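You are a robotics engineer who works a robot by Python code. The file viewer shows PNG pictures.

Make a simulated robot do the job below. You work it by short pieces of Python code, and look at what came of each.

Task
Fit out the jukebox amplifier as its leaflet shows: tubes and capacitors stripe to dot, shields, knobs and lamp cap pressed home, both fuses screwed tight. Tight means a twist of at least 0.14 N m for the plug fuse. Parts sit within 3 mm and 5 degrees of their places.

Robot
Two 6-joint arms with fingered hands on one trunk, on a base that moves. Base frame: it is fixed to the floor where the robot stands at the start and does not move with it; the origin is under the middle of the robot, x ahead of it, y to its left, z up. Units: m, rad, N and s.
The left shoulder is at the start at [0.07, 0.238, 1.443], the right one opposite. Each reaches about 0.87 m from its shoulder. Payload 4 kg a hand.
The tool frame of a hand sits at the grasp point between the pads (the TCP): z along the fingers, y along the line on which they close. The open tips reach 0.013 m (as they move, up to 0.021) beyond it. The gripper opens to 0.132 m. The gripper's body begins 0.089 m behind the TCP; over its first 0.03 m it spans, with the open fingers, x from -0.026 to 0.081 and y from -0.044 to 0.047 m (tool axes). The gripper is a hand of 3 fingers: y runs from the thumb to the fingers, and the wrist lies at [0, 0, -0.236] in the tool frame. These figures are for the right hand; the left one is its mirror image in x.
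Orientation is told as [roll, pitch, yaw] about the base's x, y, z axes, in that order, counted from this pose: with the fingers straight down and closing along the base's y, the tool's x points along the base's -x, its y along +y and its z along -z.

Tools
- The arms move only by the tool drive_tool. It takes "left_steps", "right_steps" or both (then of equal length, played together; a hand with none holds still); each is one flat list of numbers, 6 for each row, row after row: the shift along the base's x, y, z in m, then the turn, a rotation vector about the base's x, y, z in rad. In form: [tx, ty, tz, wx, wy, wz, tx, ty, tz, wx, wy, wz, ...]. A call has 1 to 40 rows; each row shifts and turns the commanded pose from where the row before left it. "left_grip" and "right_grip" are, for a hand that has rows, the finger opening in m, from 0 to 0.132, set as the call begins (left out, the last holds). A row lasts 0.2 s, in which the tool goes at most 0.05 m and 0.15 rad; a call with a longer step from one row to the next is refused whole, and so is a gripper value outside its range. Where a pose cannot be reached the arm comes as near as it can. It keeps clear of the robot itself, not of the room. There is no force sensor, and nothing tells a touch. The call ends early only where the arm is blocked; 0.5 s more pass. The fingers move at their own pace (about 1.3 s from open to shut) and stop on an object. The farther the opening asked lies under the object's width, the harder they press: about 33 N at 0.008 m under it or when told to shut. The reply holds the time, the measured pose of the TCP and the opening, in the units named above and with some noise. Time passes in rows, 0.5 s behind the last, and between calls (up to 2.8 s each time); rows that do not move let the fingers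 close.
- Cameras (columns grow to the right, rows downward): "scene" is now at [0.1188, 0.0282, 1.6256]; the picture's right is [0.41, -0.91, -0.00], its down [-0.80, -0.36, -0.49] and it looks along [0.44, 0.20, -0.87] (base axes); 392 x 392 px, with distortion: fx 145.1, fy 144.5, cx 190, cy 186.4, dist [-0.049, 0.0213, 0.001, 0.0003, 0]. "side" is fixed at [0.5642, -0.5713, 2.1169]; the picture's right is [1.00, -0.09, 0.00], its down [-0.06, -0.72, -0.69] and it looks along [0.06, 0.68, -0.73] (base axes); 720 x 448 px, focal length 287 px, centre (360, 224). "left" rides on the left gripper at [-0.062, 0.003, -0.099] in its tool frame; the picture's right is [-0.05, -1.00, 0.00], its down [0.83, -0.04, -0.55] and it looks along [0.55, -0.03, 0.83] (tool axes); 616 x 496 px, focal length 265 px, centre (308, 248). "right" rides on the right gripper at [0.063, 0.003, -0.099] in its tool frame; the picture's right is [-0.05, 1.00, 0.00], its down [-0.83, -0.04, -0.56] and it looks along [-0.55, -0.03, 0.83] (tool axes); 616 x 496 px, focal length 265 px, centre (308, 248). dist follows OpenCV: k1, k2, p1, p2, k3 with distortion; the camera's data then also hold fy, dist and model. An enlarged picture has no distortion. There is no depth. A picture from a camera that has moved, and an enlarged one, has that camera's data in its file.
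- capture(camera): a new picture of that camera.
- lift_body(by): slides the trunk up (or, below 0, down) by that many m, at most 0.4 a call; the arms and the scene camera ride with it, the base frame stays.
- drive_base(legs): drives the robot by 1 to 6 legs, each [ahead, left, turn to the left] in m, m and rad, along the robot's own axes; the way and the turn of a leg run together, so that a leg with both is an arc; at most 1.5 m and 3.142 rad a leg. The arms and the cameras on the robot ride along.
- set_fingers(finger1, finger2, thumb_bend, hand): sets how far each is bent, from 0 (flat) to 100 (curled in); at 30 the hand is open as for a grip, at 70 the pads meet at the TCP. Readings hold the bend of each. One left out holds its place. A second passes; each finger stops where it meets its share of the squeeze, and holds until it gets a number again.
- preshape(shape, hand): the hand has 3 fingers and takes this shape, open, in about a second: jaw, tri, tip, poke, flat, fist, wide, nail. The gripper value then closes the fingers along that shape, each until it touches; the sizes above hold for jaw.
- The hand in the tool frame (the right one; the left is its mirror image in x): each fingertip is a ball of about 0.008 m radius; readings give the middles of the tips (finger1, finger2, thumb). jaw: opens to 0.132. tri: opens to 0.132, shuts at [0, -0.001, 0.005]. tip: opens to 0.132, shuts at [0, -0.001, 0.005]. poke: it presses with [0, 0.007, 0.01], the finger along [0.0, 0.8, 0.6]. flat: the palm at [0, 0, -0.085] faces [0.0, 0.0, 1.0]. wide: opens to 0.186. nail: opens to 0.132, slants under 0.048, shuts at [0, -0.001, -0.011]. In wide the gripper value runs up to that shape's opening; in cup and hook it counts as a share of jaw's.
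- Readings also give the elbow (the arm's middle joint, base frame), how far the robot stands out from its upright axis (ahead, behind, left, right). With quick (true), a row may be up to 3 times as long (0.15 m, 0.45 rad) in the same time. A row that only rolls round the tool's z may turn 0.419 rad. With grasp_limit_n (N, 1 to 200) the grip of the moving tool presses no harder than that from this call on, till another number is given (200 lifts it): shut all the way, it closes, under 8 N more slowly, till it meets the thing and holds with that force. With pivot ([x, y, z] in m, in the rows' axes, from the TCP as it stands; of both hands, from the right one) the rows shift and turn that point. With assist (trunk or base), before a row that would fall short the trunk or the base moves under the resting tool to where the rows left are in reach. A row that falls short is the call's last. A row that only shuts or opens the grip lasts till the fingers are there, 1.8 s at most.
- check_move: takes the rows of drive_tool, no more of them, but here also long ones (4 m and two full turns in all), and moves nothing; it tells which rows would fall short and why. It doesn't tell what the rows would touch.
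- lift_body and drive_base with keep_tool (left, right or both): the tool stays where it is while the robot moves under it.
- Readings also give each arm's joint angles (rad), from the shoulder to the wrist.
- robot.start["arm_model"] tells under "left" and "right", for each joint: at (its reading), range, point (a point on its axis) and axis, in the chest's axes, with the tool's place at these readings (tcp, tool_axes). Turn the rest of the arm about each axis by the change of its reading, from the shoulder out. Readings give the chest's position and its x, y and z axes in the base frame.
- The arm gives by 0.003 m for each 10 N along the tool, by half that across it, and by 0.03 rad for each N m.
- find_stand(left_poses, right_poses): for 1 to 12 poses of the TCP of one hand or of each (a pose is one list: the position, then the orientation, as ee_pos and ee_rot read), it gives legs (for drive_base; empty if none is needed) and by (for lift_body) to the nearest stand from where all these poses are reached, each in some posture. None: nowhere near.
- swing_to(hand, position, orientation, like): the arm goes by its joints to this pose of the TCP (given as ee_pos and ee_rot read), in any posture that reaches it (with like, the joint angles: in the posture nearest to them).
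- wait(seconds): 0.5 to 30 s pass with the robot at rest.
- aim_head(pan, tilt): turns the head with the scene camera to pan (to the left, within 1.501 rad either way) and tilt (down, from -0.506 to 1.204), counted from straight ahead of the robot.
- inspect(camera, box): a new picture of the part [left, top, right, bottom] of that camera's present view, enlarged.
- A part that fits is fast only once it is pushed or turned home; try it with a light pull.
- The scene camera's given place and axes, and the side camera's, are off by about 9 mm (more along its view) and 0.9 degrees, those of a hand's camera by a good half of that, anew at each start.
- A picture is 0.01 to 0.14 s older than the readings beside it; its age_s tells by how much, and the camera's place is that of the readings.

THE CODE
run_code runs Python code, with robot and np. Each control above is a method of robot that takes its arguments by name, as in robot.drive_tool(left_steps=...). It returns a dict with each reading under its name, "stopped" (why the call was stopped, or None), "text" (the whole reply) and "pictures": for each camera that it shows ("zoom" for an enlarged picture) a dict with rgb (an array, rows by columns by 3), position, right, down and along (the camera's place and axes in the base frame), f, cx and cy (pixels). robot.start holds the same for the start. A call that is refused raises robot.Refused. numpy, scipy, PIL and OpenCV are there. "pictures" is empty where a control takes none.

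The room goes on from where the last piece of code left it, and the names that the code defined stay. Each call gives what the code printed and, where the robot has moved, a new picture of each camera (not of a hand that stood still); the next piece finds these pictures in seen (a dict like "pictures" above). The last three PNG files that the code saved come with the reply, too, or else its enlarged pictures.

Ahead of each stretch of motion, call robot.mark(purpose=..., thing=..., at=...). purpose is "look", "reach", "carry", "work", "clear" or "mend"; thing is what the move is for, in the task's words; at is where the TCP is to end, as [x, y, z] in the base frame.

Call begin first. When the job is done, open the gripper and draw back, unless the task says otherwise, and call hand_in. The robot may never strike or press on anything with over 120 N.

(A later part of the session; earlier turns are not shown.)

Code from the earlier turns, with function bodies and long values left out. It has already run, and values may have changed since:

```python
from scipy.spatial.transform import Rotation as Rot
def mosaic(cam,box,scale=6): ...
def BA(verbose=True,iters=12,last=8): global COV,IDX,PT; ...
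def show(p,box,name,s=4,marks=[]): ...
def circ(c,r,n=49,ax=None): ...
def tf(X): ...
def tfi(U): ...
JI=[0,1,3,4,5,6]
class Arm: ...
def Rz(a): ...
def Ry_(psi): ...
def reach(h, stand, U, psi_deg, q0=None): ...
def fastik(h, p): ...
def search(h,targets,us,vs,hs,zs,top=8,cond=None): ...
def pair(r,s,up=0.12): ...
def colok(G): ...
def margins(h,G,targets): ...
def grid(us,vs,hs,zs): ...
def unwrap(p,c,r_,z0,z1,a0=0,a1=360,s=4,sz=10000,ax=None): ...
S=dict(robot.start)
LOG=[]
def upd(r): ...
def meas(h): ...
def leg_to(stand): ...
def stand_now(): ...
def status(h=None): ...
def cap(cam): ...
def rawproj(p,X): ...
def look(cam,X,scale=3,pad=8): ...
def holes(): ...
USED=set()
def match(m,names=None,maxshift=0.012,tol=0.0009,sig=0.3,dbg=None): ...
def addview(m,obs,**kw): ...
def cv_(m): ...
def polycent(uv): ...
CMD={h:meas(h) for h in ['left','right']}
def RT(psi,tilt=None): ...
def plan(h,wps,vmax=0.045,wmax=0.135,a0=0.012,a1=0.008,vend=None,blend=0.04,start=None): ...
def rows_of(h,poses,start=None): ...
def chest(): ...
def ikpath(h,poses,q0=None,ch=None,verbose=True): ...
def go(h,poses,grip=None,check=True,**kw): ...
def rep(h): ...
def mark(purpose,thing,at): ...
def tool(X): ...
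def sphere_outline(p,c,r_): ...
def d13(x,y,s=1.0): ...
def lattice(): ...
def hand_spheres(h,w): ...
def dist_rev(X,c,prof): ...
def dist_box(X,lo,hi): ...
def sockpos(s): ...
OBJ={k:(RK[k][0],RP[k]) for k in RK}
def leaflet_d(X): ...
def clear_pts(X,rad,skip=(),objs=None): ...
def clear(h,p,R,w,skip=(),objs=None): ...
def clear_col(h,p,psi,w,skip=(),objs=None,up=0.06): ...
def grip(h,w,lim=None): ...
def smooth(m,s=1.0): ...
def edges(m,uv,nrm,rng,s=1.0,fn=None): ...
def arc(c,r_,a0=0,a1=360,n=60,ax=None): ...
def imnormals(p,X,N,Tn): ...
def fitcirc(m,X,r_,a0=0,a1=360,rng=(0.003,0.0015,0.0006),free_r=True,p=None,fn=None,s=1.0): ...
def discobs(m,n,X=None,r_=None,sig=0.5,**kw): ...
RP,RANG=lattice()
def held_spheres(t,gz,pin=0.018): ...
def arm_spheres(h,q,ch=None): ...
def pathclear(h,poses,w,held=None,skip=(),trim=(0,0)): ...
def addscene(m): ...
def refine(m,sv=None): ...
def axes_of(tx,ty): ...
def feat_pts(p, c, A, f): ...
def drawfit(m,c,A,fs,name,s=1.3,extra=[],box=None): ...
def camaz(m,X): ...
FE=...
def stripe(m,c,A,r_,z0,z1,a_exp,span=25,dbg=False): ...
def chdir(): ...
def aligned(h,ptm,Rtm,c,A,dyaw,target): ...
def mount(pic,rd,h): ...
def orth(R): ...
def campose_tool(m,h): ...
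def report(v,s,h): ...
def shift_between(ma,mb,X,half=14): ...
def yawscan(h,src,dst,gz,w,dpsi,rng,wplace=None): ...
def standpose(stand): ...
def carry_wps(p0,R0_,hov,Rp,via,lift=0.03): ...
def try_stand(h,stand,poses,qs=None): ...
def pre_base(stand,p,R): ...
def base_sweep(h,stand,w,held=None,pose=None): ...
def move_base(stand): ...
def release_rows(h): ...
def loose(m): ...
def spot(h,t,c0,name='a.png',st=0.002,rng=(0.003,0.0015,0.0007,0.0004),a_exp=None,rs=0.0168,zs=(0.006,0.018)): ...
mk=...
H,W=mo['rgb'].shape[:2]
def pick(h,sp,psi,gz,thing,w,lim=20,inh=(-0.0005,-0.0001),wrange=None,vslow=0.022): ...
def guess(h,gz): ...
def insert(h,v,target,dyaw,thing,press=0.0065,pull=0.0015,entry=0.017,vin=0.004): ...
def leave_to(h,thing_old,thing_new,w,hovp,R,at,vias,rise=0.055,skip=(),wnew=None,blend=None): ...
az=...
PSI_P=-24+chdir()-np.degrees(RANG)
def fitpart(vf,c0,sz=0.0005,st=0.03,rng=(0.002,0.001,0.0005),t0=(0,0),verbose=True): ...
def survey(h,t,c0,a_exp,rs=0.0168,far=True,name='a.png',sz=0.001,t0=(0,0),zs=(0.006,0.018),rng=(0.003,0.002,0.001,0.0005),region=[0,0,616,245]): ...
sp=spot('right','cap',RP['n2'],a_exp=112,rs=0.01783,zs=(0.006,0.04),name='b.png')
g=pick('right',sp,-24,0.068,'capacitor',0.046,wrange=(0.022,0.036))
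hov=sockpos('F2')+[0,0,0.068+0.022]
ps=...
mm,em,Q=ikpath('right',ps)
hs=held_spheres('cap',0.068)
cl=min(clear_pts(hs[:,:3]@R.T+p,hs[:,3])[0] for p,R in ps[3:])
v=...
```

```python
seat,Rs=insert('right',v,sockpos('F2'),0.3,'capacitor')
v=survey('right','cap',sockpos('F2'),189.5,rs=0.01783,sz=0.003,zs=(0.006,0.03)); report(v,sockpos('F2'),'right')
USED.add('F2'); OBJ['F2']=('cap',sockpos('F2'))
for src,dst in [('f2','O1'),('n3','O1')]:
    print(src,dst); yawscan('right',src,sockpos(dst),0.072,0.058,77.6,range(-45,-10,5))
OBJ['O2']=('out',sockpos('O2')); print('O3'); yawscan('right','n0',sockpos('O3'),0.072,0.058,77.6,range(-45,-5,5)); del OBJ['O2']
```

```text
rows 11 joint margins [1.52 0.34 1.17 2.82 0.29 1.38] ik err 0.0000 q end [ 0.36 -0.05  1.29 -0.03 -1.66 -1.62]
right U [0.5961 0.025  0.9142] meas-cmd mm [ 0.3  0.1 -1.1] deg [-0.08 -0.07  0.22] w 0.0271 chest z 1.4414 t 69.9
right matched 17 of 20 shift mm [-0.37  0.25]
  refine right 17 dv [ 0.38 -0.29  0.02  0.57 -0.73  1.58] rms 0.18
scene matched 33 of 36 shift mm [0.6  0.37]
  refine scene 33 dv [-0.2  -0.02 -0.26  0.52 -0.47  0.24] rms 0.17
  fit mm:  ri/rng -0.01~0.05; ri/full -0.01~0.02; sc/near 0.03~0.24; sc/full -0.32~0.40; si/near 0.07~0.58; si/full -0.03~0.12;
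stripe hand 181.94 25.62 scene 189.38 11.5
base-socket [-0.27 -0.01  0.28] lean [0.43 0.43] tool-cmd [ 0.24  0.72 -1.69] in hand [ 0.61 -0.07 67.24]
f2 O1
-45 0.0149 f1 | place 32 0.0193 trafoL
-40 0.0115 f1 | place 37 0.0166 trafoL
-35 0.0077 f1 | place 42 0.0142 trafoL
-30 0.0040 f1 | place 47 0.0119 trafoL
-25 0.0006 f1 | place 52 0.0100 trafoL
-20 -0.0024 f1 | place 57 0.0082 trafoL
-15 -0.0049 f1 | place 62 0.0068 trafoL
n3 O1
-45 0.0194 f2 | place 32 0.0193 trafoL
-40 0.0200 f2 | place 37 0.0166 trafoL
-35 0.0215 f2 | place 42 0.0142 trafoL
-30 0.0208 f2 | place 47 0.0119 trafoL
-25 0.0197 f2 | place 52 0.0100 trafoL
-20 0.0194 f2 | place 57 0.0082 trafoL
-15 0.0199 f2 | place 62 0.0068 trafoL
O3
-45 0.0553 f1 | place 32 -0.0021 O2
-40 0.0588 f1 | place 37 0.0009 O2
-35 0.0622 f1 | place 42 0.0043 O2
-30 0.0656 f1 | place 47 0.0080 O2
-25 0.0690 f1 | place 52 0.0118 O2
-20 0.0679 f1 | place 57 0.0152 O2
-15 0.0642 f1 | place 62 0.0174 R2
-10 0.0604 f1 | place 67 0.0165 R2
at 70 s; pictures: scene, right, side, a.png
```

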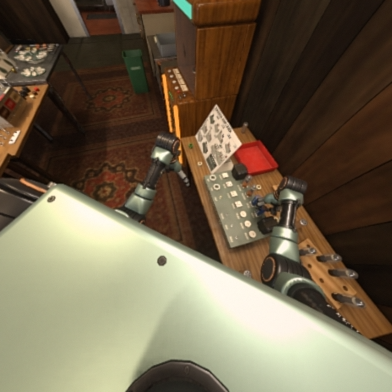

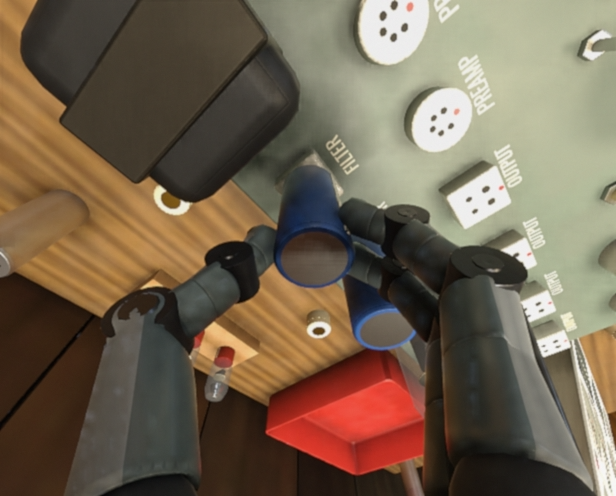

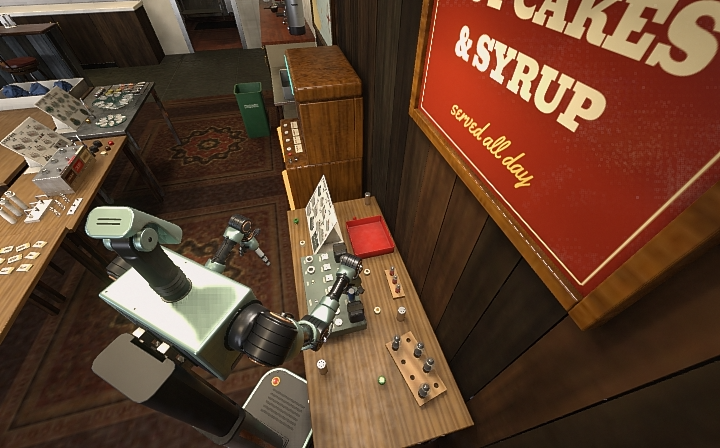

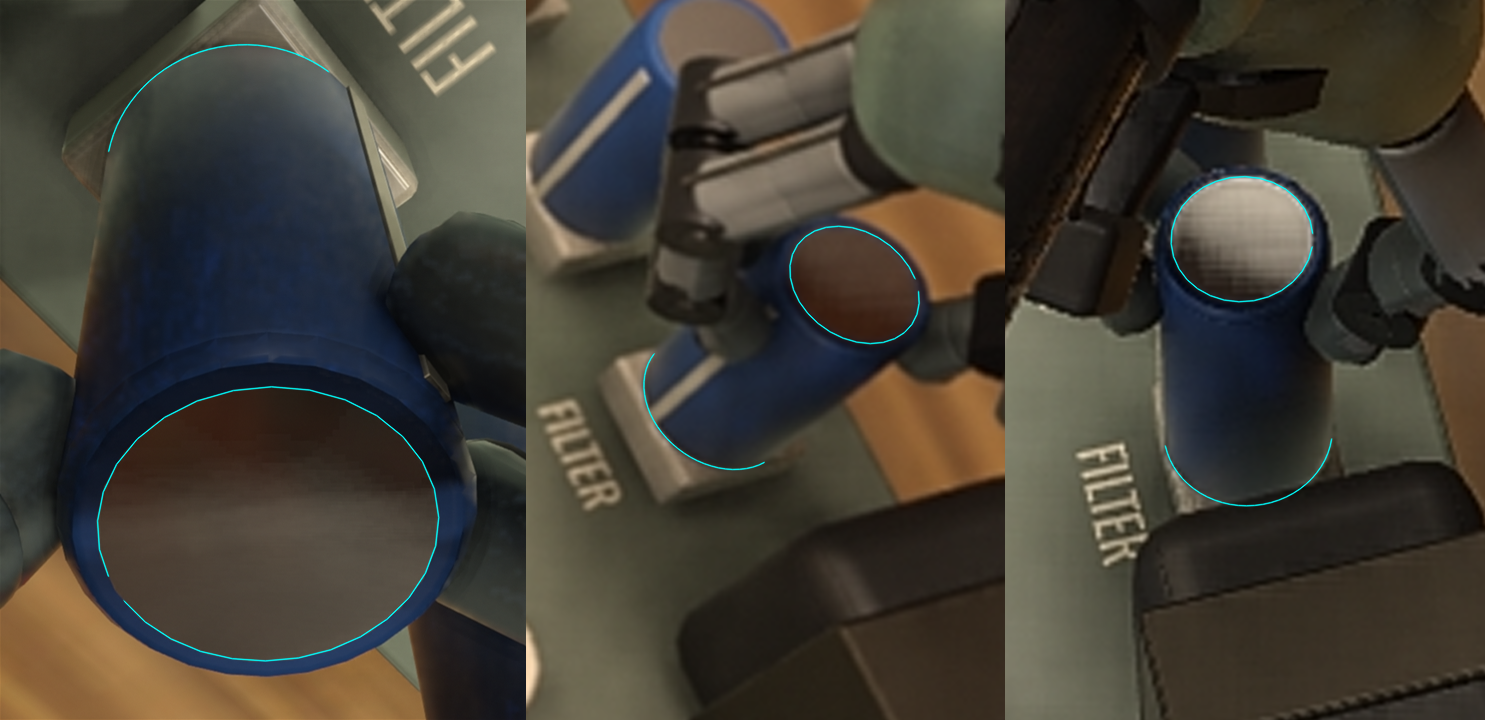

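```python
leave_to('right','capacitor','output tube',0.045,RP['n3']+[0,0,0.145],RT(-36),RP['n3']+[0,0,0.07],[tfi([0.64,-0.08,0.975]),tfi([0.73,-0.34,0.97])],rise=0.05,skip=['F2'],wnew=0.06)
FE['out']={'hand':[('rng',0.0165,0,-35,72),('near',0.0137,0.091,75),('far',0.0055,0.116,80)],'far':[('near',0.0161,0,80),('sil',0.0161,0.003,0.022)]}
hh=loose(look('right',np.r_[circ(RP['n3'],0.024,9),circ(RP['n3']+[0,0,0.118],0.02,9)],6,6))
az=camaz(hh,RP['n3']); mk=[]
for nm,r_,z,a0,a1 in [('rim',0.0165,0,-35,70),('mica',0.0137,0.091,-70,70),('getter',0.0055,0.116,100,260)]:
    c,rr,e=fitcirc(hh,RP['n3']+[0,0,z],r_,az+a0,az+a1,rng=(0.002,0.001,0.0005),free_r=(nm!='rim')); print(nm,np.round((Rz(-np.radians(az))@(c-RP['n3']))*1000,2),rr,e); mk.append(circ(c,rr))
H,W=hh['rgb'].shape[:2]; show(cv_(hh),[0,0,W,H],'a.png',1.3,mk)
```

```text
clearance hand 0.0114 F1 row 0 of 18
  clearance arm 0.1079 F1 row 0 of 18
  clearance hand 0.0296 n3 row 13 of 14
  clearance arm 0.1167 wall row 13 of 14
rows 18 joint margins [0.33 0.35 0.75 1.15 0.14 1.38] ik err 0.0095 q end [-0.43  1.19  1.3   1.33 -1.06 -0.36]
Traceback (most recent call last):
  File "code57", line 2, in <module>
    leave_to('right','capacitor','output tube',0.045,RP['n3']+[0,0,0.145],RT(-36),RP['n3']+[0,0,0.07],[tfi([0.64,-0.08,0.975]),tfi([0.73,-0.34,0.97])],rise=0.05,skip=['F2'],wnew=0.06)
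    ~~~~~~~~^^^^^^^^^^^^^^^^^^^^^^^^^^^^^^^^^^^^^^^^^^^^^^^^^^^^^^^^^^^^^^^^^^^^^^^^^^^^^^^^^^^^^^^^^^^^^^^^^^^^^^^^^^^^^^^^^^^^^^^^^^^^^^^^^^^^^^^^^^^^^^^^^^^^^^^^^^^^^^^^^^^^^^^^^^^
  File "code50", line 6, in leave_to
    if mm.min()<0 or em>0.002: raise RuntimeError('reach')
                               ^^^^^^^^^^^^^^^^^^^^^^^^^^^
RuntimeError: reach
at 70 s; pictures: none, as the robot has not moved
```

```python
p0,Rc=CMD['right']
for hz,vias in [(0.143,[tfi([0.66,-0.07,0.965]),tfi([0.77,-0.32,0.95])]),(0.14,[tfi([0.68,-0.07,0.965]),tfi([0.78,-0.33,0.945])])]:
    hovp=RP['n3']+[0,0,hz]
    ps=plan('right',[(p0+[0,0,0.05],Rc,0.025)]+[(q,None) for q in vias]+[(hovp+[0,0,0.015],RT(-36)),(hovp,RT(-36))],blend=[0.015,0.1,0.1,0.03])
    mm,em,Q=ikpath('right',ps); print(np.round([q[1] for q in Q],2)); pathclear('right',ps[4:],0.06)
print(robot.check_move(right_steps=rows_of('right',ps))['text'])
```

```text
rows 18 joint margins [0.68 0.35 0.92 1.49 0.18 1.38] ik err 0.0000 q end [-0.42  1.18  1.29  1.32 -1.06 -0.36]
[-0.05 -0.06 -0.04  0.03  0.14  0.26  0.38  0.5   0.62  0.75  0.86  0.97  1.07  1.15  1.22  1.25  1.21  1.18]
  clearance hand 0.0282 n3 row 13 of 14
  clearance arm 0.1167 wall row 13 of 14
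rows 18 joint margins [0.7  0.35 0.98 1.51 0.19 1.38] ik err 0.0000 q end [-0.4   1.17  1.28  1.3  -1.07 -0.37]
[-0.05 -0.06 -0.04  0.04  0.14  0.25  0.37  0.48  0.6   0.72  0.83  0.94  1.03  1.12  1.19  1.23  1.2   1.17]
  clearance hand 0.0262 n3 row 13 of 14
  clearance arm 0.1167 wall row 13 of 14
every row is in reach
right fingertips at the last pose, as now bent (base frame): [[0.841, -0.268, 0.914], [0.863, -0.277, 0.914], [0.833, -0.311, 0.915]]
at 70 s; pictures: scene, side
```

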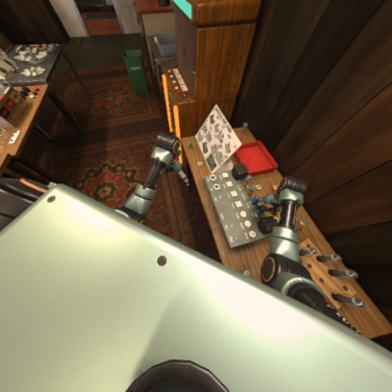

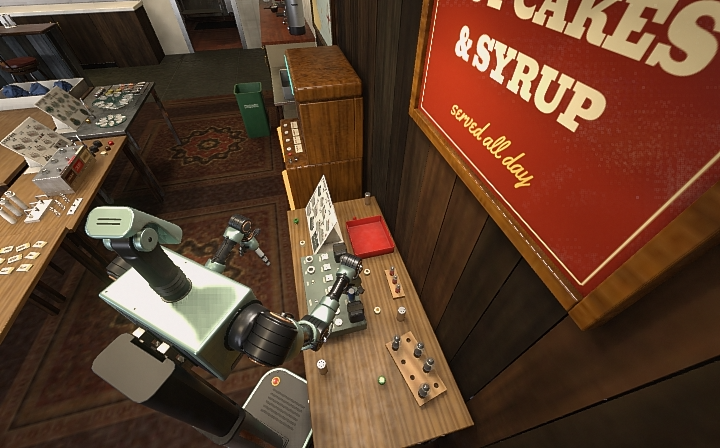

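```python
def leave_to(h,thing_old,thing_new,w,hovp,R,at,vias,rise=0.055,skip=(),blend=None,over=0.03,minc=0.005):
    p0,Rc=CMD[h]
    ps=plan(h,[(p0+[0,0,rise],Rc,0.025)]+[(q,None) for q in vias]+[(hovp+[0,0,over],R),(hovp,R)],blend=blend or [0.015]+[0.1]*len(vias)+[0.03])
    pathclear(h,ps,w,skip=skip); mm,em,Q=ikpath(h,ps,verbose=False)
    cl=min([clear(h,p,R_,w,skip if i<4 else ())[0] for i,(p,R_) in enumerate([CMD[h]]+ps)])
    if mm.min()<0 or em>0.002 or cl<minc: raise RuntimeError('reach/clearance %s %s %s'%(mm,em,cl))
    mark('clear',thing_old,p0+[0,0,rise]); grip(h,w)
    mark('reach',thing_new,at); go(h,ps)
leave_to('right','capacitor','output tube',0.058,RP['n3']+[0,0,0.14],RT(-36),RP['n3']+[0,0,0.07],[tfi([0.68,-0.07,0.968]),tfi([0.78,-0.33,0.945])],rise=0.05,skip=['F2'],over=0.015)
FE['out']={'hand':[('rng',0.0165,0,-35,72),('near',0.0137,0.091,75),('far',0.0055,0.116,80)],'far':[('near',0.0161,0,80),('sil',0.0161,0.003,0.022)]}
hh=loose(look('right',np.r_[circ(RP['n3'],0.024,9),circ(RP['n3']+[0,0,0.118],0.02,9)],6,6))
az=camaz(hh,RP['n3']); mk=[]
for nm,r_,z,a0,a1 in [('rim',0.0165,0,-35,70),('mica',0.0137,0.091,-70,70),('getter',0.0055,0.116,100,260)]:
    c,rr,e=fitcirc(hh,RP['n3']+[0,0,z],r_,az+a0,az+a1,rng=(0.002,0.001,0.0005),free_r=(nm!='rim')); print(nm,np.round((Rz(-np.radians(az))@(c-RP['n3']))*1000,2),rr,e); mk.append(circ(c,rr))
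H,W=hh['rgb'].shape[:2]; show(cv_(hh),[0,0,W,H],'a.png',1.3,mk)
```

```text
clearance hand 0.0113 F1 row 0 of 18
  clearance arm 0.1075 F1 row 0 of 18
right U [0.5963 0.0251 0.9136] meas-cmd mm [ 0.5  0.2 -1.7] deg [ 0.17 -0.11  0.27] w 0.0573 chest z 1.4417 t 71.3
tips [[0.0118, 0.0358, 0.005], [-0.0125, 0.0352, 0.0043], [-0.0003, -0.0379, 0.0042]] [53.0, 53.0, 52.0]
rows 18 joint margins [0.71 0.35 0.97 1.52 0.19 1.38] ik err 0.0000 q end [-0.4   1.16  1.28  1.3  -1.07 -0.37]
right U [ 0.7835 -0.4277  0.9184] meas-cmd mm [ 1.4  0.1 -1.8] deg [ 0.16  0.31 -0.08] w 0.0574 chest z 1.442 t 76.0
rim [-1.04 -0.16  0.  ] 0.016500000659113216 0.15946055215438687
mica [-0.48 -0.1  91.  ] 0.012800074666508723 0.4158040938361107
getter [ -0.89  -0.06 116.  ] 0.00575741111167106 0.31760573987441204
at 76 s; pictures: scene, right, side, a.png
```

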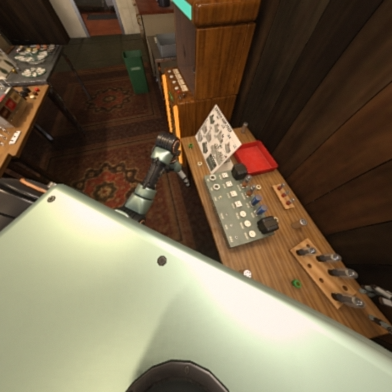

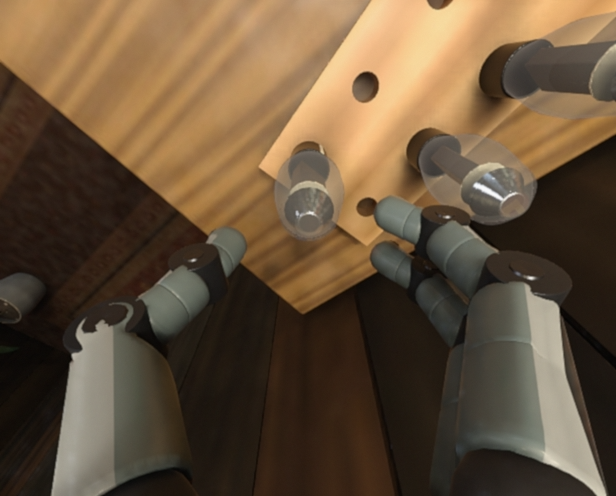

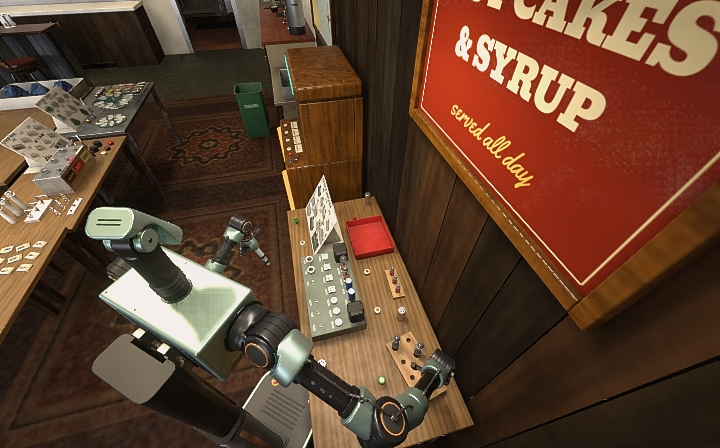

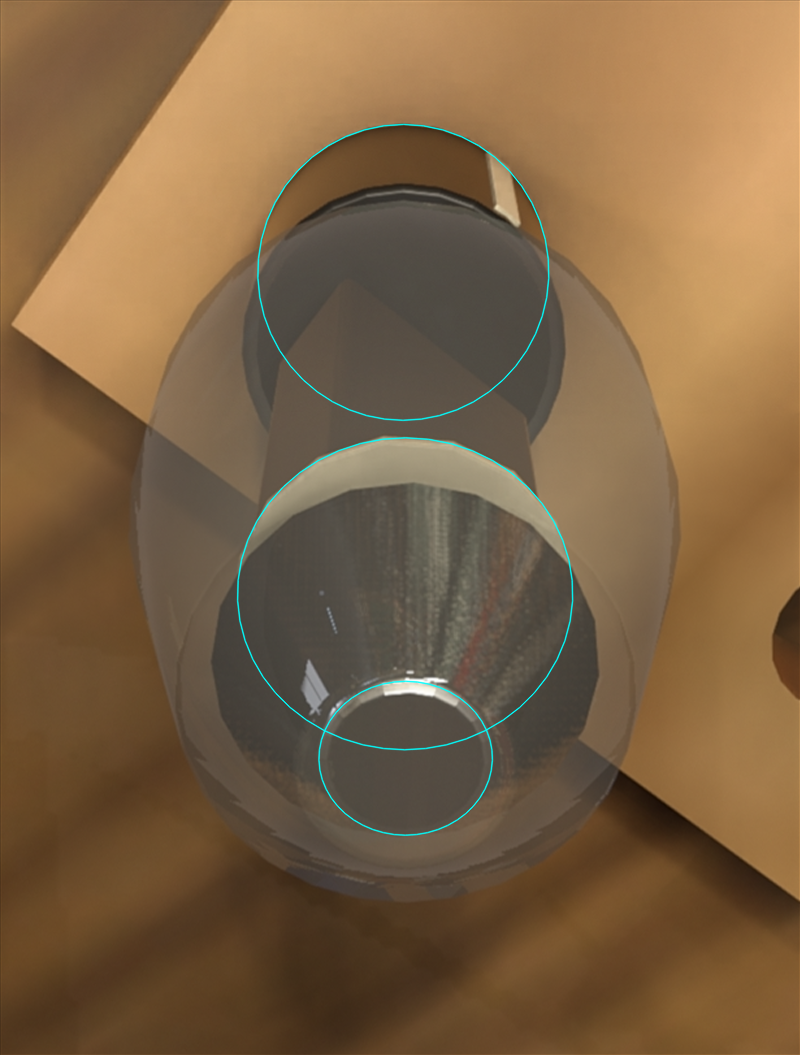

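```python
FE['out']={'hand':[('rng',0.0165,0,-35,65),('near',0.0128,0.0897,65),('far',0.00575,0.1157,80)],'far':[('near',0.0161,0,80),('sil',0.0161,0.003,0.022)]}
sp=spot('right','out',RP['n3'],a_exp=112,name='b.png')
D_=(0.01,-0.05,50)
gz=0.07; PSI_P=-36+chdir()-np.degrees(RANG)
g=sp['c']+[0,0,gz]; mid=tfi([0.50,-0.03,0.965]); pp,pR=pre_base(D_,mid,RT(20))
print(tf(pp))
ps=plan('right',[(g+[0,0,0.03],RT(-36),0.015),(g+tfi([-0.06,0.05,0.075]),None),(pp,pR)],blend=[0.006,0.08],start=(g,RT(-36)))
mm,em,Q=ikpath('right',ps)
hov=sockpos('O1')+[0,0,gz+0.022]
ps2=plan('right',[(tfi([0.495,0.2,0.965]),None),(hov+[0,0,0.02],RT(PSI_P)),(hov,RT(PSI_P))],blend=[0.08,0.02],start=(mid,RT(20)))
try_stand('right',D_,ps2)
hs=held_spheres('out',gz); o_=OBJ.pop('n3')
print(min(clear_pts(hs[:,:3]@R.T+p,hs[:,3]) for p,R in ps[3:]+ps2),min(clear('right',p,R,0.045) for p,R in ps+ps2)); base_sweep('right',D_,0.045,hs,pose=(pp,pR)); base_sweep('left',D_,0.132)
OBJ['n3']=o_
g0=RP['n0']+[0,0,gz]; hov2=sockpos('O2')+[0,0,gz+0.022]
try_stand('right',D_,plan('right',[(g0+[0,0,0.03],RT(-25),0.015),(g0+tfi([-0.08,0.02,0.1]),None),(tfi([0.51,-0.12,0.965]),None),(tfi([0.495,0.15,0.965]),None),(hov2+[0,0,0.02],RT(52)),(hov2,RT(52))],blend=[0.006,0.06,0.08,0.08,0.02],start=(g0,RT(-25))));
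```

```text
fit mm:  ri/rng -0.03~0.03; ri/near 0.08~0.05; ri/far 0.04~0.03;
part - expected [ 0.86 -0.53  0.04] lean [-0.02 -0.01] tool-cmd [ 1.45 -0.36 -0.88]
stripe (np.float64(111.38), np.float64(11.5))
[ 0.5893 -0.2274  0.965 ]
rows 13 joint margins [0.58 1.09 0.45 1.66 0.35 2.26] ik err 0.0000 q end [-0.31  0.69  2.07  0.66 -1.66 -0.74]
(0.01, -0.05, 50) rows 13 joint margins [0.88 0.24 0.46 2.24 0.11 1.67] ik err 0.0000 q end [ 0.68 -0.16  0.84 -0.12 -1.53 -1.32]
(np.float64(0.01771907330210143), 'chassis') (np.float64(0.024438949643262542), 'f2')
  base sweep right 0.0131 trafoR
  base sweep left 0.2106 chassis
(0.01, -0.05, 50) rows 20 joint margins [-0.31 -0.67  0.44 -0.33  0.8   1.46] ik err 0.0402 q end [-1.46  3.24  1.24  3.17 -0.44 -1.53]
at 76 s; pictures: b.png
```

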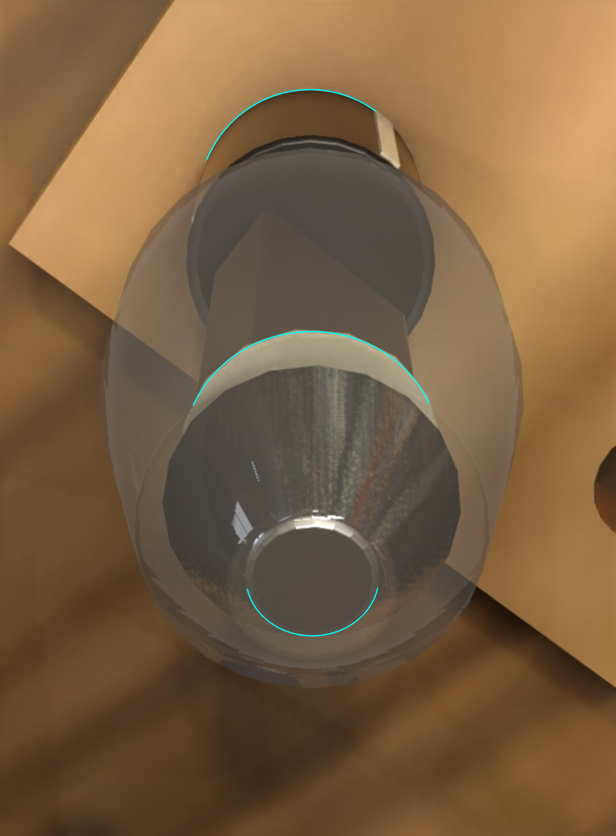

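```python
def opath(src,dst,gz=0.07,psi=-25):
    g0=RP[src]+[0,0,gz]; hov=sockpos(dst)+[0,0,gz+0.022]; U0=tf(g0); U1=tf(hov)
    w=[(g0+[0,0,0.03],RT(psi),0.015),(tfi([U0[0]-0.07,min(U0[1],-0.2)+0.0,0.895]),None),(tfi([0.53,-0.17,0.945]),None),(tfi([0.505,-0.09,0.952]),None),(tfi([0.505,U1[1]-0.04,0.952]),None),(hov,RT(psi+77.6))]
    return plan('right',w,blend=[0.006,0.05,0.05,0.05,0.02],start=(g0,RT(psi)))+[(g0,RT(psi)),(g0+[0,0,0.075],RT(psi)),(hov-[0,0,0.03],RT(psi+77.6)),(hov+[0,0,0.045],RT(psi+77.6))]
def tg_of(ps): return [tuple(tf(p)) for p,R in ps]
G=grid(np.arange(-0.12,0.31,0.01),np.arange(-0.4,0.2,0.01),np.arange(20,80,2.5),[1.443,1.49])
MP={(s,d):margins('right',G,tg_of(opath(s,d))) for s in ['n0','f1','f2'] for d in ['O2','O3','O4']}
MO1=margins('right',G,[tuple(tf(sockpos('O1'))+[0,0,z]) for z in (0.06,0.135)]+[(0.5,0.1,0.955)])
def best(m,n=1):
    out=[]
    for z in (1.443,1.49):
        mm=np.where(G[:,3]==z,m,-9); i=mm.argmax(); out.append(np.r_[G[i],mm[i]].round(3).tolist())
    return out
for k,m in MP.items(): print(k,best(m),'| with O1',best(np.minimum(m,MO1)))
for a,b in [(('f1','O3'),('f2','O4')),(('n0','O2'),('f1','O3')),(('f1','O2'),('n0','O3')),(('n0','O3'),('f2','O4'))]: print(a,b,best(np.minimum(MP[a],MP[b])))
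```

```text
('n0', 'O2') [[-0.0, -0.14, 55.0, 1.443, 0.184], [0.06, -0.14, 60.0, 1.49, 0.297]] | with O1 [[0.02, -0.04, 45.0, 1.443, 0.13], [0.06, -0.06, 52.5, 1.49, 0.186]]
('n0', 'O3') [[0.01, -0.27, 67.5, 1.443, 0.227], [0.06, -0.24, 70.0, 1.49, 0.325]] | with O1 [[0.02, -0.04, 45.0, 1.443, 0.121], [0.06, -0.06, 52.5, 1.49, 0.186]]
('n0', 'O4') [[0.03, -0.37, 77.5, 1.443, 0.271], [0.07, -0.35, 77.5, 1.49, 0.34]] | with O1 [[0.01, -0.03, 42.5, 1.443, 0.072], [0.06, -0.06, 52.5, 1.49, 0.186]]
('f1', 'O2') [[0.07, -0.18, 57.5, 1.443, 0.141], [0.12, -0.2, 65.0, 1.49, 0.247]] | with O1 [[0.1, -0.11, 50.0, 1.443, 0.034], [0.12, -0.11, 57.5, 1.49, 0.133]]
('f1', 'O3') [[0.07, -0.31, 70.0, 1.443, 0.179], [0.13, -0.28, 70.0, 1.49, 0.289]] | with O1 [[0.1, -0.11, 50.0, 1.443, 0.034], [0.12, -0.11, 57.5, 1.49, 0.133]]
('f1', 'O4') [[0.09, -0.4, 77.5, 1.443, 0.204], [0.14, -0.37, 77.5, 1.49, 0.301]] | with O1 [[0.08, -0.1, 50.0, 1.443, 0.039], [0.12, -0.11, 57.5, 1.49, 0.133]]
('f2', 'O2') [[0.09, -0.19, 55.0, 1.443, 0.118], [0.13, -0.2, 62.5, 1.49, 0.179]] | with O1 [[0.12, -0.11, 47.5, 1.443, -0.079], [0.14, -0.11, 55.0, 1.49, 0.056]]
('f2', 'O3') [[0.08, -0.3, 65.0, 1.443, 0.156], [0.14, -0.28, 67.5, 1.49, 0.256]] | with O1 [[0.12, -0.09, 45.0, 1.443, -0.077], [0.14, -0.11, 55.0, 1.49, 0.056]]
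('f2', 'O4') [[0.09, -0.39, 72.5, 1.443, 0.178], [0.14, -0.36, 72.5, 1.49, 0.287]] | with O1 [[0.12, -0.11, 47.5, 1.443, -0.07], [0.14, -0.11, 55.0, 1.49, 0.056]]
('f1', 'O3') ('f2', 'O4') [[0.08, -0.3, 65.0, 1.443, 0.152], [0.14, -0.28, 67.5, 1.49, 0.256]]
('n0', 'O2') ('f1', 'O3') [[0.07, -0.19, 57.5, 1.443, 0.142], [0.12, -0.2, 65.0, 1.49, 0.247]]
('f1', 'O2') ('n0', 'O3') [[0.07, -0.18, 57.5, 1.443, 0.141], [0.12, -0.2, 65.0, 1.49, 0.247]]
('n0', 'O3') ('f2', 'O4') [[0.08, -0.3, 65.0, 1.443, 0.152], [0.14, -0.28, 67.5, 1.49, 0.256]]
at 76 s; pictures: none, as the robot has not moved
```

```python
D_=(0.02,-0.04,45)
g=pick('right',sp,-36,gz,'output tube',0.06,wrange=(0.034,0.05))
del OBJ['n3']
mid=tfi([0.495,-0.03,0.96]); pp,pR=pre_base(D_,mid,RT(15))
ps=plan('right',[(g+[0,0,0.03],RT(-36),0.015),(g+tfi([-0.06,0.05,0.07]),None),(pp,pR)],blend=[0.006,0.08])
print(tf(pp)); pathclear('right',ps,0.042,hs,trim=(3,0)); base_sweep('right',D_,0.045,hs,pose=(pp,pR))
mm,em,Q=ikpath('right',ps)
```

```text
rows 5 joint margins [0.8  1.3  0.98 1.61 0.9  2.46] ik err 0.0000 q end [-0.16  0.9   1.02  1.06 -1.1  -0.55]
right U [ 0.7812 -0.4274  0.8507] meas-cmd mm [-1.4  0.6  0.5] deg [ 0.13 -0.02  0.32] w 0.0601 chest z 1.442 t 77.3
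right U [ 0.7812 -0.4276  0.8508] meas-cmd mm [-1.4  0.4  0.6] deg [ 0.06 -0.11  0.32] w 0.0364 chest z 1.4419 t 78.9
tips [[0.0121, 0.027, 0.0052], [-0.0118, 0.0276, 0.0054], [0.0001, -0.0264, 0.0031]] [59.0, 59.0, 59.0]
[ 0.5714 -0.1961  0.96  ]
  clearance hand 0.0245 f2 row 0 of 13
  clearance held 0.0499 table row 3 of 13
  clearance arm 0.0959 f2 row 0 of 13
  base sweep right 0.0191 trafoR
rows 13 joint margins [0.62 0.88 0.46 1.69 0.23 2.17] ik err 0.0000 q end [-0.23  0.48  2.06  0.47 -1.77 -0.83]
at 79 s; pictures: scene, right, side
```

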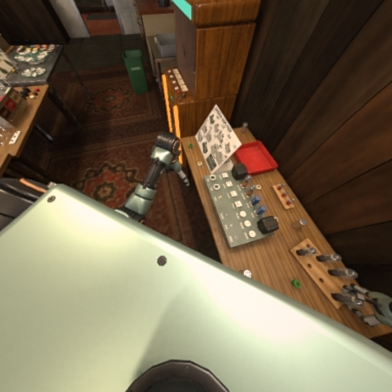

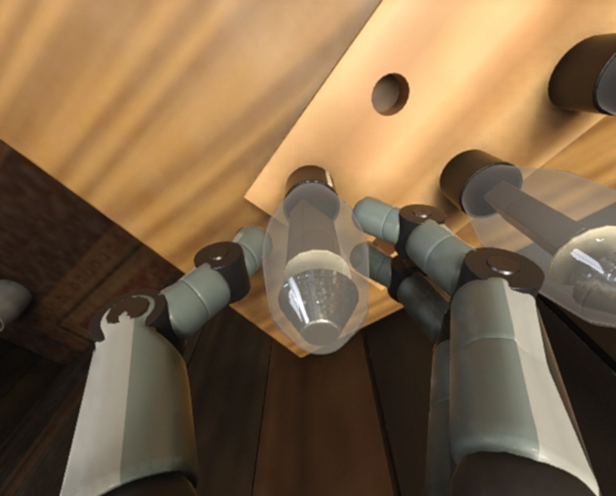

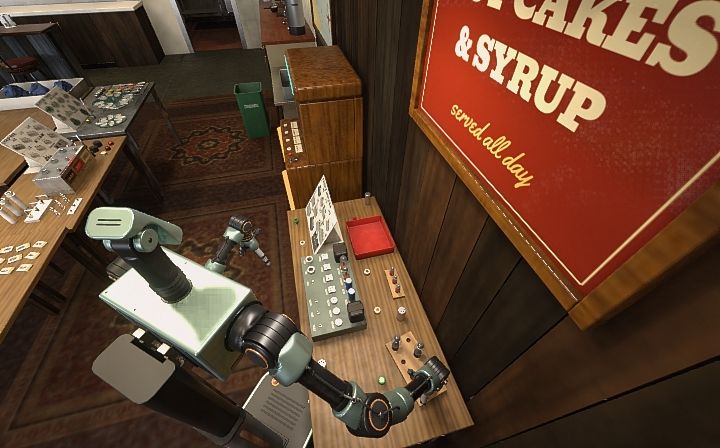

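```python
def move_base(stand):
    x,y,th=S['robot x, y, heading']; r=upd(robot.drive_base(legs=[leg_to(stand)])); x2,y2,th2=S['robot x, y, heading']
    D=Rz(th2-th)
    for h in CMD:
        pc,Rc=D@(CMD[h][0]-[x,y,0])+[x2,y2,0],D@CMD[h][1]; pm,Rm_=meas(h); m=dict(r['pictures'][h],cam=h); pk,Rk=campose_tool(loose(m),h)
        dy=np.mean([0,Rot.from_matrix(Rm_@Rc.T).as_rotvec()[2],Rot.from_matrix(Rk@Rc.T).as_rotvec()[2]])
        CMD[h]=(np.r_[(0.2*pc+0.4*pm+0.4*pk)[:2],(0.6*pc+0.2*pm+0.2*pk)[2]],Rz(dy)@Rc)
    print('stand',np.round(stand_now(),3)); rep('right'); rep('left'); return r
mark('carry','output tube',sockpos('O1')+[0,0,gz])
go('right',ps); move_base(D_)
ps2=plan('right',[(tfi([0.497,0.22,0.958]),None),(hov+[0,0,0.012],RT(PSI_P)),(hov,RT(PSI_P))],blend=[0.08,0.012])
pathclear('right',ps2,0.04,hs); go('right',ps2)
v=survey('right','out',guess('right',gz),189.5,sz=0.001); report(v,sockpos('O1'),'right')
```

```text
rows 13 joint margins [0.62 0.88 0.46 1.69 0.23 2.17] ik err 0.0000 q end [-0.23  0.48  2.06  0.47 -1.77 -0.83]
right U [ 0.5703 -0.1964  0.9615] meas-cmd mm [-1.1 -0.4  1.5] deg [ 0.19 -0.17  0.38] w 0.0361 chest z 1.4428 t 82.0
Traceback (most recent call last):
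  File "code63", line 11, in <module>
    go('right',ps); move_base(D_)
                    ~~~~~~~~~^^^^
  File "code63", line 6, in move_base
    pc,Rc=D@(CMD[h][0]-[x,y,0])+[x2,y2,0],D@CMD[h][1]; pm,Rm_=meas(h); m=dict(r['pictures'][h],cam=h); pk,Rk=campose_tool(loose(m),h)
                                                                              ~~~~~~~~~~~~~^^^
KeyError: 'left'
at 84 s; pictures: scene, right, left, side
```

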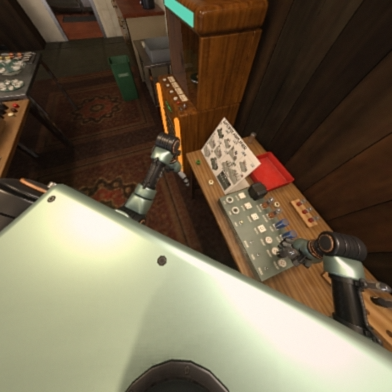

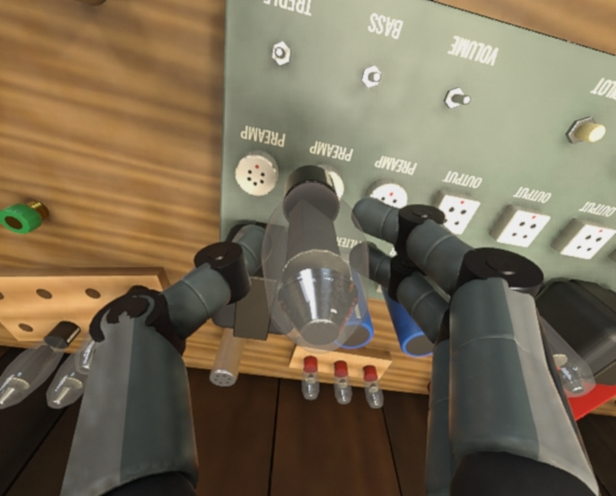

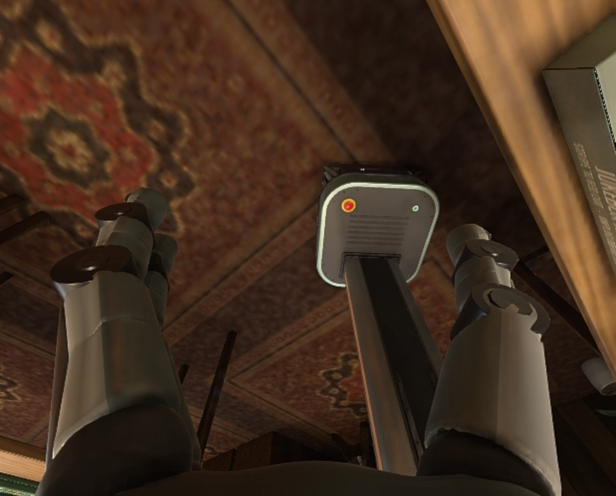

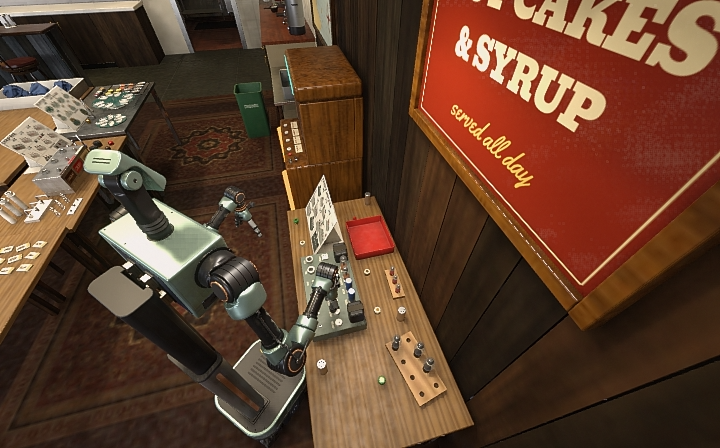

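```python
def move_base(stand):
    x,y,th=S['robot x, y, heading']; r=upd(robot.drive_base(legs=[leg_to(stand)])); x2,y2,th2=S['robot x, y, heading']
    D=Rz(th2-th)
    for h in CMD:
        pc,Rc=D@(CMD[h][0]-[x,y,0])+[x2,y2,0],D@CMD[h][1]; pm,Rm_=meas(h); pk,Rk=campose_tool(loose(cap(h)),h)
        dy=np.mean([0,Rot.from_matrix(Rm_@Rc.T).as_rotvec()[2],Rot.from_matrix(Rk@Rc.T).as_rotvec()[2]])
        CMD[h]=(np.r_[(0.2*pc+0.4*pm+0.4*pk)[:2],(0.6*pc+0.2*pm+0.2*pk)[2]],Rz(dy)@Rc)
    print('stand',np.round(stand_now(),3)); rep('right'); rep('left'); return r
mk1=mosaic('right',[0,0,616,420],3); o=match(mk1); addview(mk1,o); refine(mk1)
ob=discobs(mk1,'fuseA',sig=0.4)
if ob: o['fuseA']=ob
mk1z=mosaic('right',[250,25,616,160],6); mk1z['view']=mk1['view']
BA(last=1,iters=6)
CMD['right']=campose_tool(mk1,'right'); CMD['left']=meas('left'); rep('right'); print(stand_now())
hov=sockpos('O1')+[0,0,gz+0.022]
ps2=plan('right',[(tfi([0.497,0.22,0.958]),None),(hov+[0,0,0.012],RT(PSI_P)),(hov,RT(PSI_P))],blend=[0.08,0.012])
pathclear('right',ps2,0.04,hs); go('right',ps2)
v=survey('right','out',guess('right',gz),189.5,sz=0.001); report(v,sockpos('O1'),'right')
```

```text
right matched 23 of 33 shift mm [-1.45  0.21]
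  refine right 23 dv [ 1.94  0.11  0.11  0.76 -1.26 -1.13] rms 0.18
   right fuseA off mm [-0.75  0.82] r 0.0087 e 0.09 
scene err mm [4.77 3.03 4.7 ] deg [ 0.87 -0.56 -0.6 ] sd [0.62 1.29 1.99] [0.04 0.05 0.05]
side err mm [ 1.29 -0.01  4.54] deg [-0.01 -0.18 -0.12] sd [1.58 1.96 1.85] [0.05 0.06 0.06]
left err mm [-0.66  1.04 -3.39] deg [ 0.71 -0.16  0.08] sd [0.66 1.39 1.95] [0.14 0.09 0.09]
right err mm [ 0.6  -3.21  0.25] deg [ 0.05 -0.25  0.26] sd [0.41 1.28 1.88] [0.05 0.04 0.05]
30 right 24 rms/sig 0.13 max 0.33 dv [ 1.08 -0.03  0.  ] [-0.2 -0.3 -1.6]
z socket 0.8456 +- 0.0023 pt sd [0.0004 0.0004 0.0023]
right U [ 0.4952 -0.0311  0.9605] meas-cmd mm [ 0.4 -0.9 -0.4] deg [-0.09 -0.12 -0.03] w 0.0361 chest z 1.4414 t 84.3
(np.float64(0.02290371873883889), np.float64(-0.041069084089277674), np.float64(44.99558209645436), 1.4414)
  clearance hand 0.0288 trafoL row 12 of 13
  clearance held 0.0172 chassis row 12 of 13
  clearance arm 0.0628 leaflet row 12 of 13
rows 13 joint margins [0.94 0.14 0.46 2.42 0.11 1.65] ik err 0.0000 q end [ 0.7  -0.26  0.79 -0.2  -1.5  -1.33]
right U [0.4984 0.1781 0.957 ] meas-cmd mm [ -11.4 -138.    19.4] deg [ -0.02  -0.16 -10.49] w 0.0359 chest z 1.4414 t 86.8
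right matched 17 of 29 shift mm [-0.55  0.78]
  refine right 17 dv [ 0.15 -0.5   0.14  0.54  0.46  2.17] rms 0.12
scene matched 12 of 15 shift mm [ 0.07 -0.07]
  refine scene 12 dv [-0.08  0.04 -0.19  0.02 -0.05  0.13] rms 0.19
  fit mm:  ri/rng 0.21~0.26; ri/near 0.00~0.15; ri/far 0.00~0.10; sc/near -0.07~0.51; sc/sil -0.44~0.76; si/near 0.41~0.74; si/sil 0.14~0.63;
stripe hand 199.5 10.25 scene 193.12 17.25
base-socket [ 0.27  3.25 20.98] lean [ 0.07 -0.98] tool-cmd [ -10.93 -137.59   19.37] in hand [-82.33 114.85  90.35]
at 87 s; pictures: scene, right, side, a.png
```

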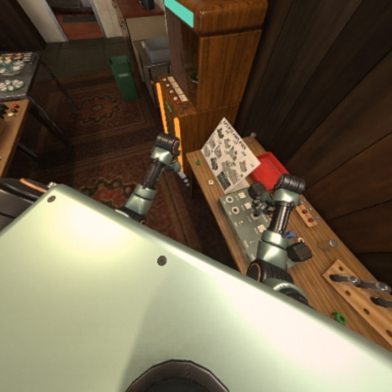

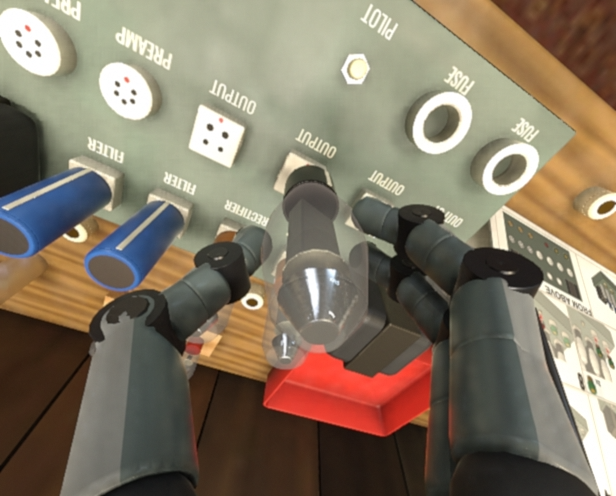

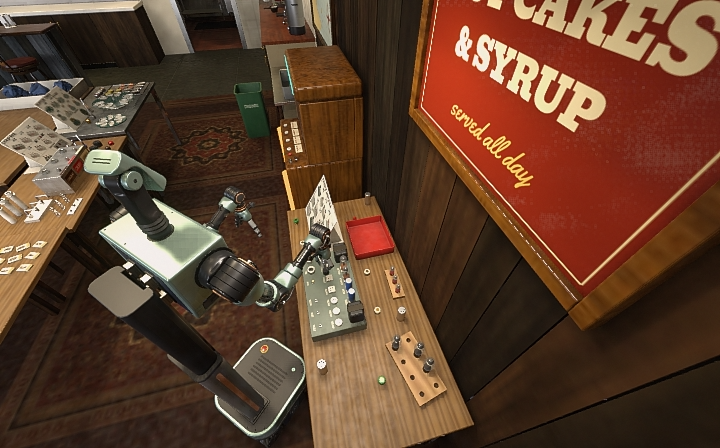

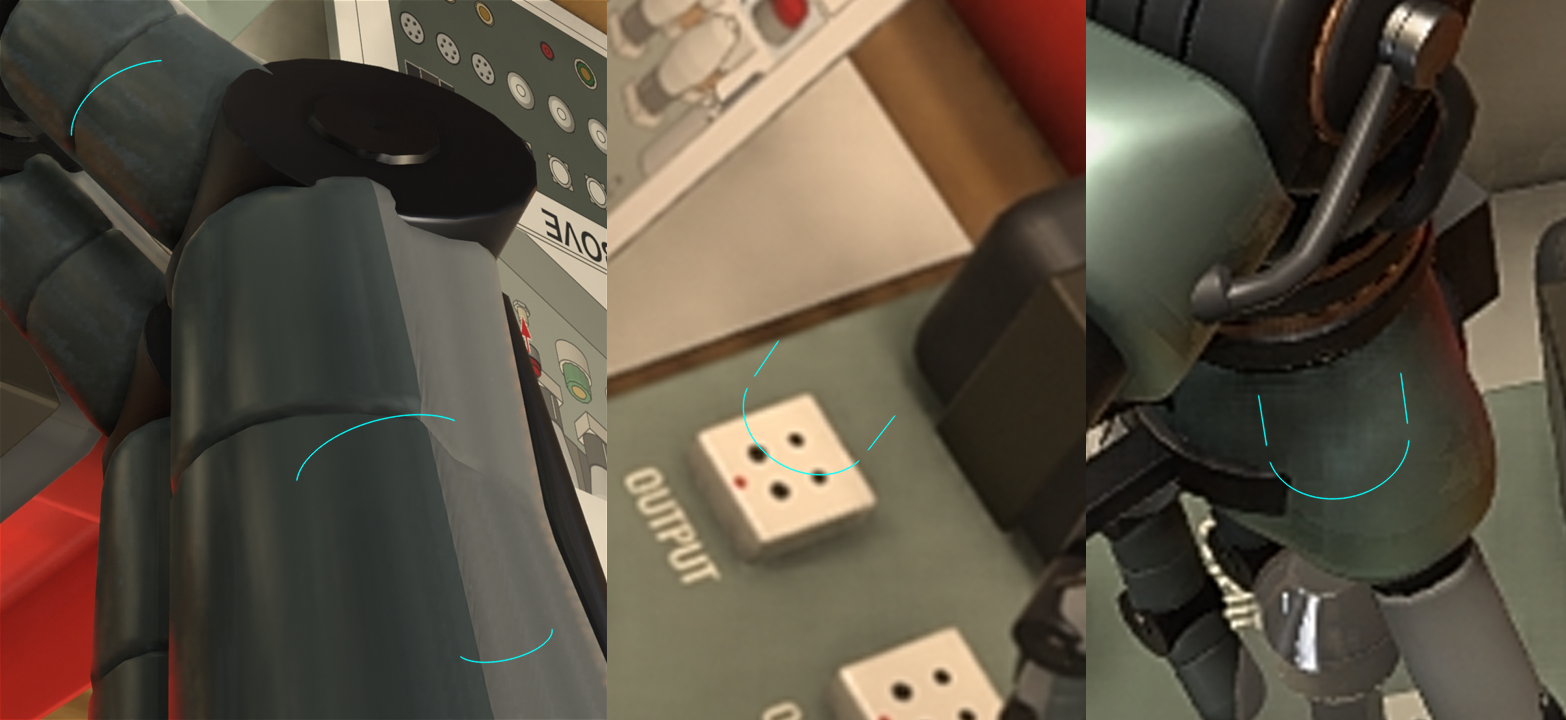

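```python
print(LOG[-1]['text'])
CMD['right']=(v['pt'],v['Rt'])
ps2=plan('right',[(hov+[0,0,0.012],RT(PSI_P)),(hov,RT(PSI_P))],blend=[0.012])
print(robot.check_move(right_steps=rows_of('right',ps2))['text'])
print(np.round([q[JI] for q in ikpath('right',ps2)[2]],2))
```

```text
clock: 86.8
left_ee_pos: [0.0707, 0.4867, 1.0023]
left_ee_rot: [-0.001, 0.002, 0.95]
left_gripper_width: 0.132
left_shape: jaw
left_bend: [30.0, 30.0, 30.0]
left_fingertips: [[-0.0119, 0.0744, 0.0043], [0.0125, 0.0741, 0.0051], [0.0, -0.0748, 0.0036]]
left_joint angles: [0.166, 0.124, 0.0, 1.845, 0.134, -2.007, 1.607]
left_elbow: [-0.1089, 0.2456, 1.1361]
right_ee_pos: [0.4619, 0.2583, 0.957]
right_ee_rot: [-0.002, -0.002, 0.71]
right_gripper_width: 0.0359
right_shape: jaw
right_bend: [59.0, 59.0, 59.0]
right_fingertips: [[0.0121, 0.027, 0.0052], [-0.0124, 0.0263, 0.0054], [0.0001, -0.0264, 0.0031]]
right_joint angles: [0.257, -0.164, 0.0, 1.567, -0.166, -1.82, -1.33]
right_elbow: [0.2829, -0.002, 1.1451]
right hand out of reach, approached as far as the arm can: row 7 (row 7: the arm would meet the robot's body; short by 0.009 m and 0.017 rad)
right joints allow a turn about the tool's z of: [4.189, -1.571]
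trunk travel left (down, up): [-0.888, 0.052]
robot x, y, heading: [0.0294, -0.0368, 0.952]
stands out: [0.54, 0.263, 0.354, 0.3]
chest position: [0.0288, -0.0356, 1.4414]
chest axes: [[0.5817, 0.8134, -0.0023], [-0.8134, 0.5817, -0.0002], [0.0012, 0.002, 1.0]]
head pan, tilt: [0.422, 1.061]
right hand would fall short: row 1, 2, 3, 4, 5, 6, 7 (row 1: the arm would meet the robot's body; short by 0.006 m and 0.0 rad; another posture of the arm reaches the last pose; with assist the robot looks for a place from which the rows are in reach)
right fingertips at the last pose, as now bent (base frame): [[0.421, 0.405, 0.933], [0.436, 0.423, 0.933], [0.469, 0.381, 0.934]]
rows 8 joint margins [1.43 0.14 0.75 2.65 0.2  1.65] ik err 0.0000 q end [ 0.7  -0.26  0.79 -0.2  -1.5  -1.33]
[[ 0.28 -0.17  1.53 -0.16 -1.81 -1.33]
 [ 0.32 -0.19  1.46 -0.18 -1.79 -1.34]
 [ 0.4  -0.21  1.34 -0.2  -1.74 -1.35]
 [ 0.49 -0.24  1.18 -0.21 -1.68 -1.35]
 [ 0.58 -0.25  1.04 -0.21 -1.63 -1.35]
 [ 0.65 -0.26  0.91 -0.21 -1.58 -1.34]
 [ 0.69 -0.26  0.82 -0.2  -1.53 -1.33]
 [ 0.7  -0.26  0.79 -0.2  -1.5  -1.33]]
at 87 s; pictures: scene, side
```

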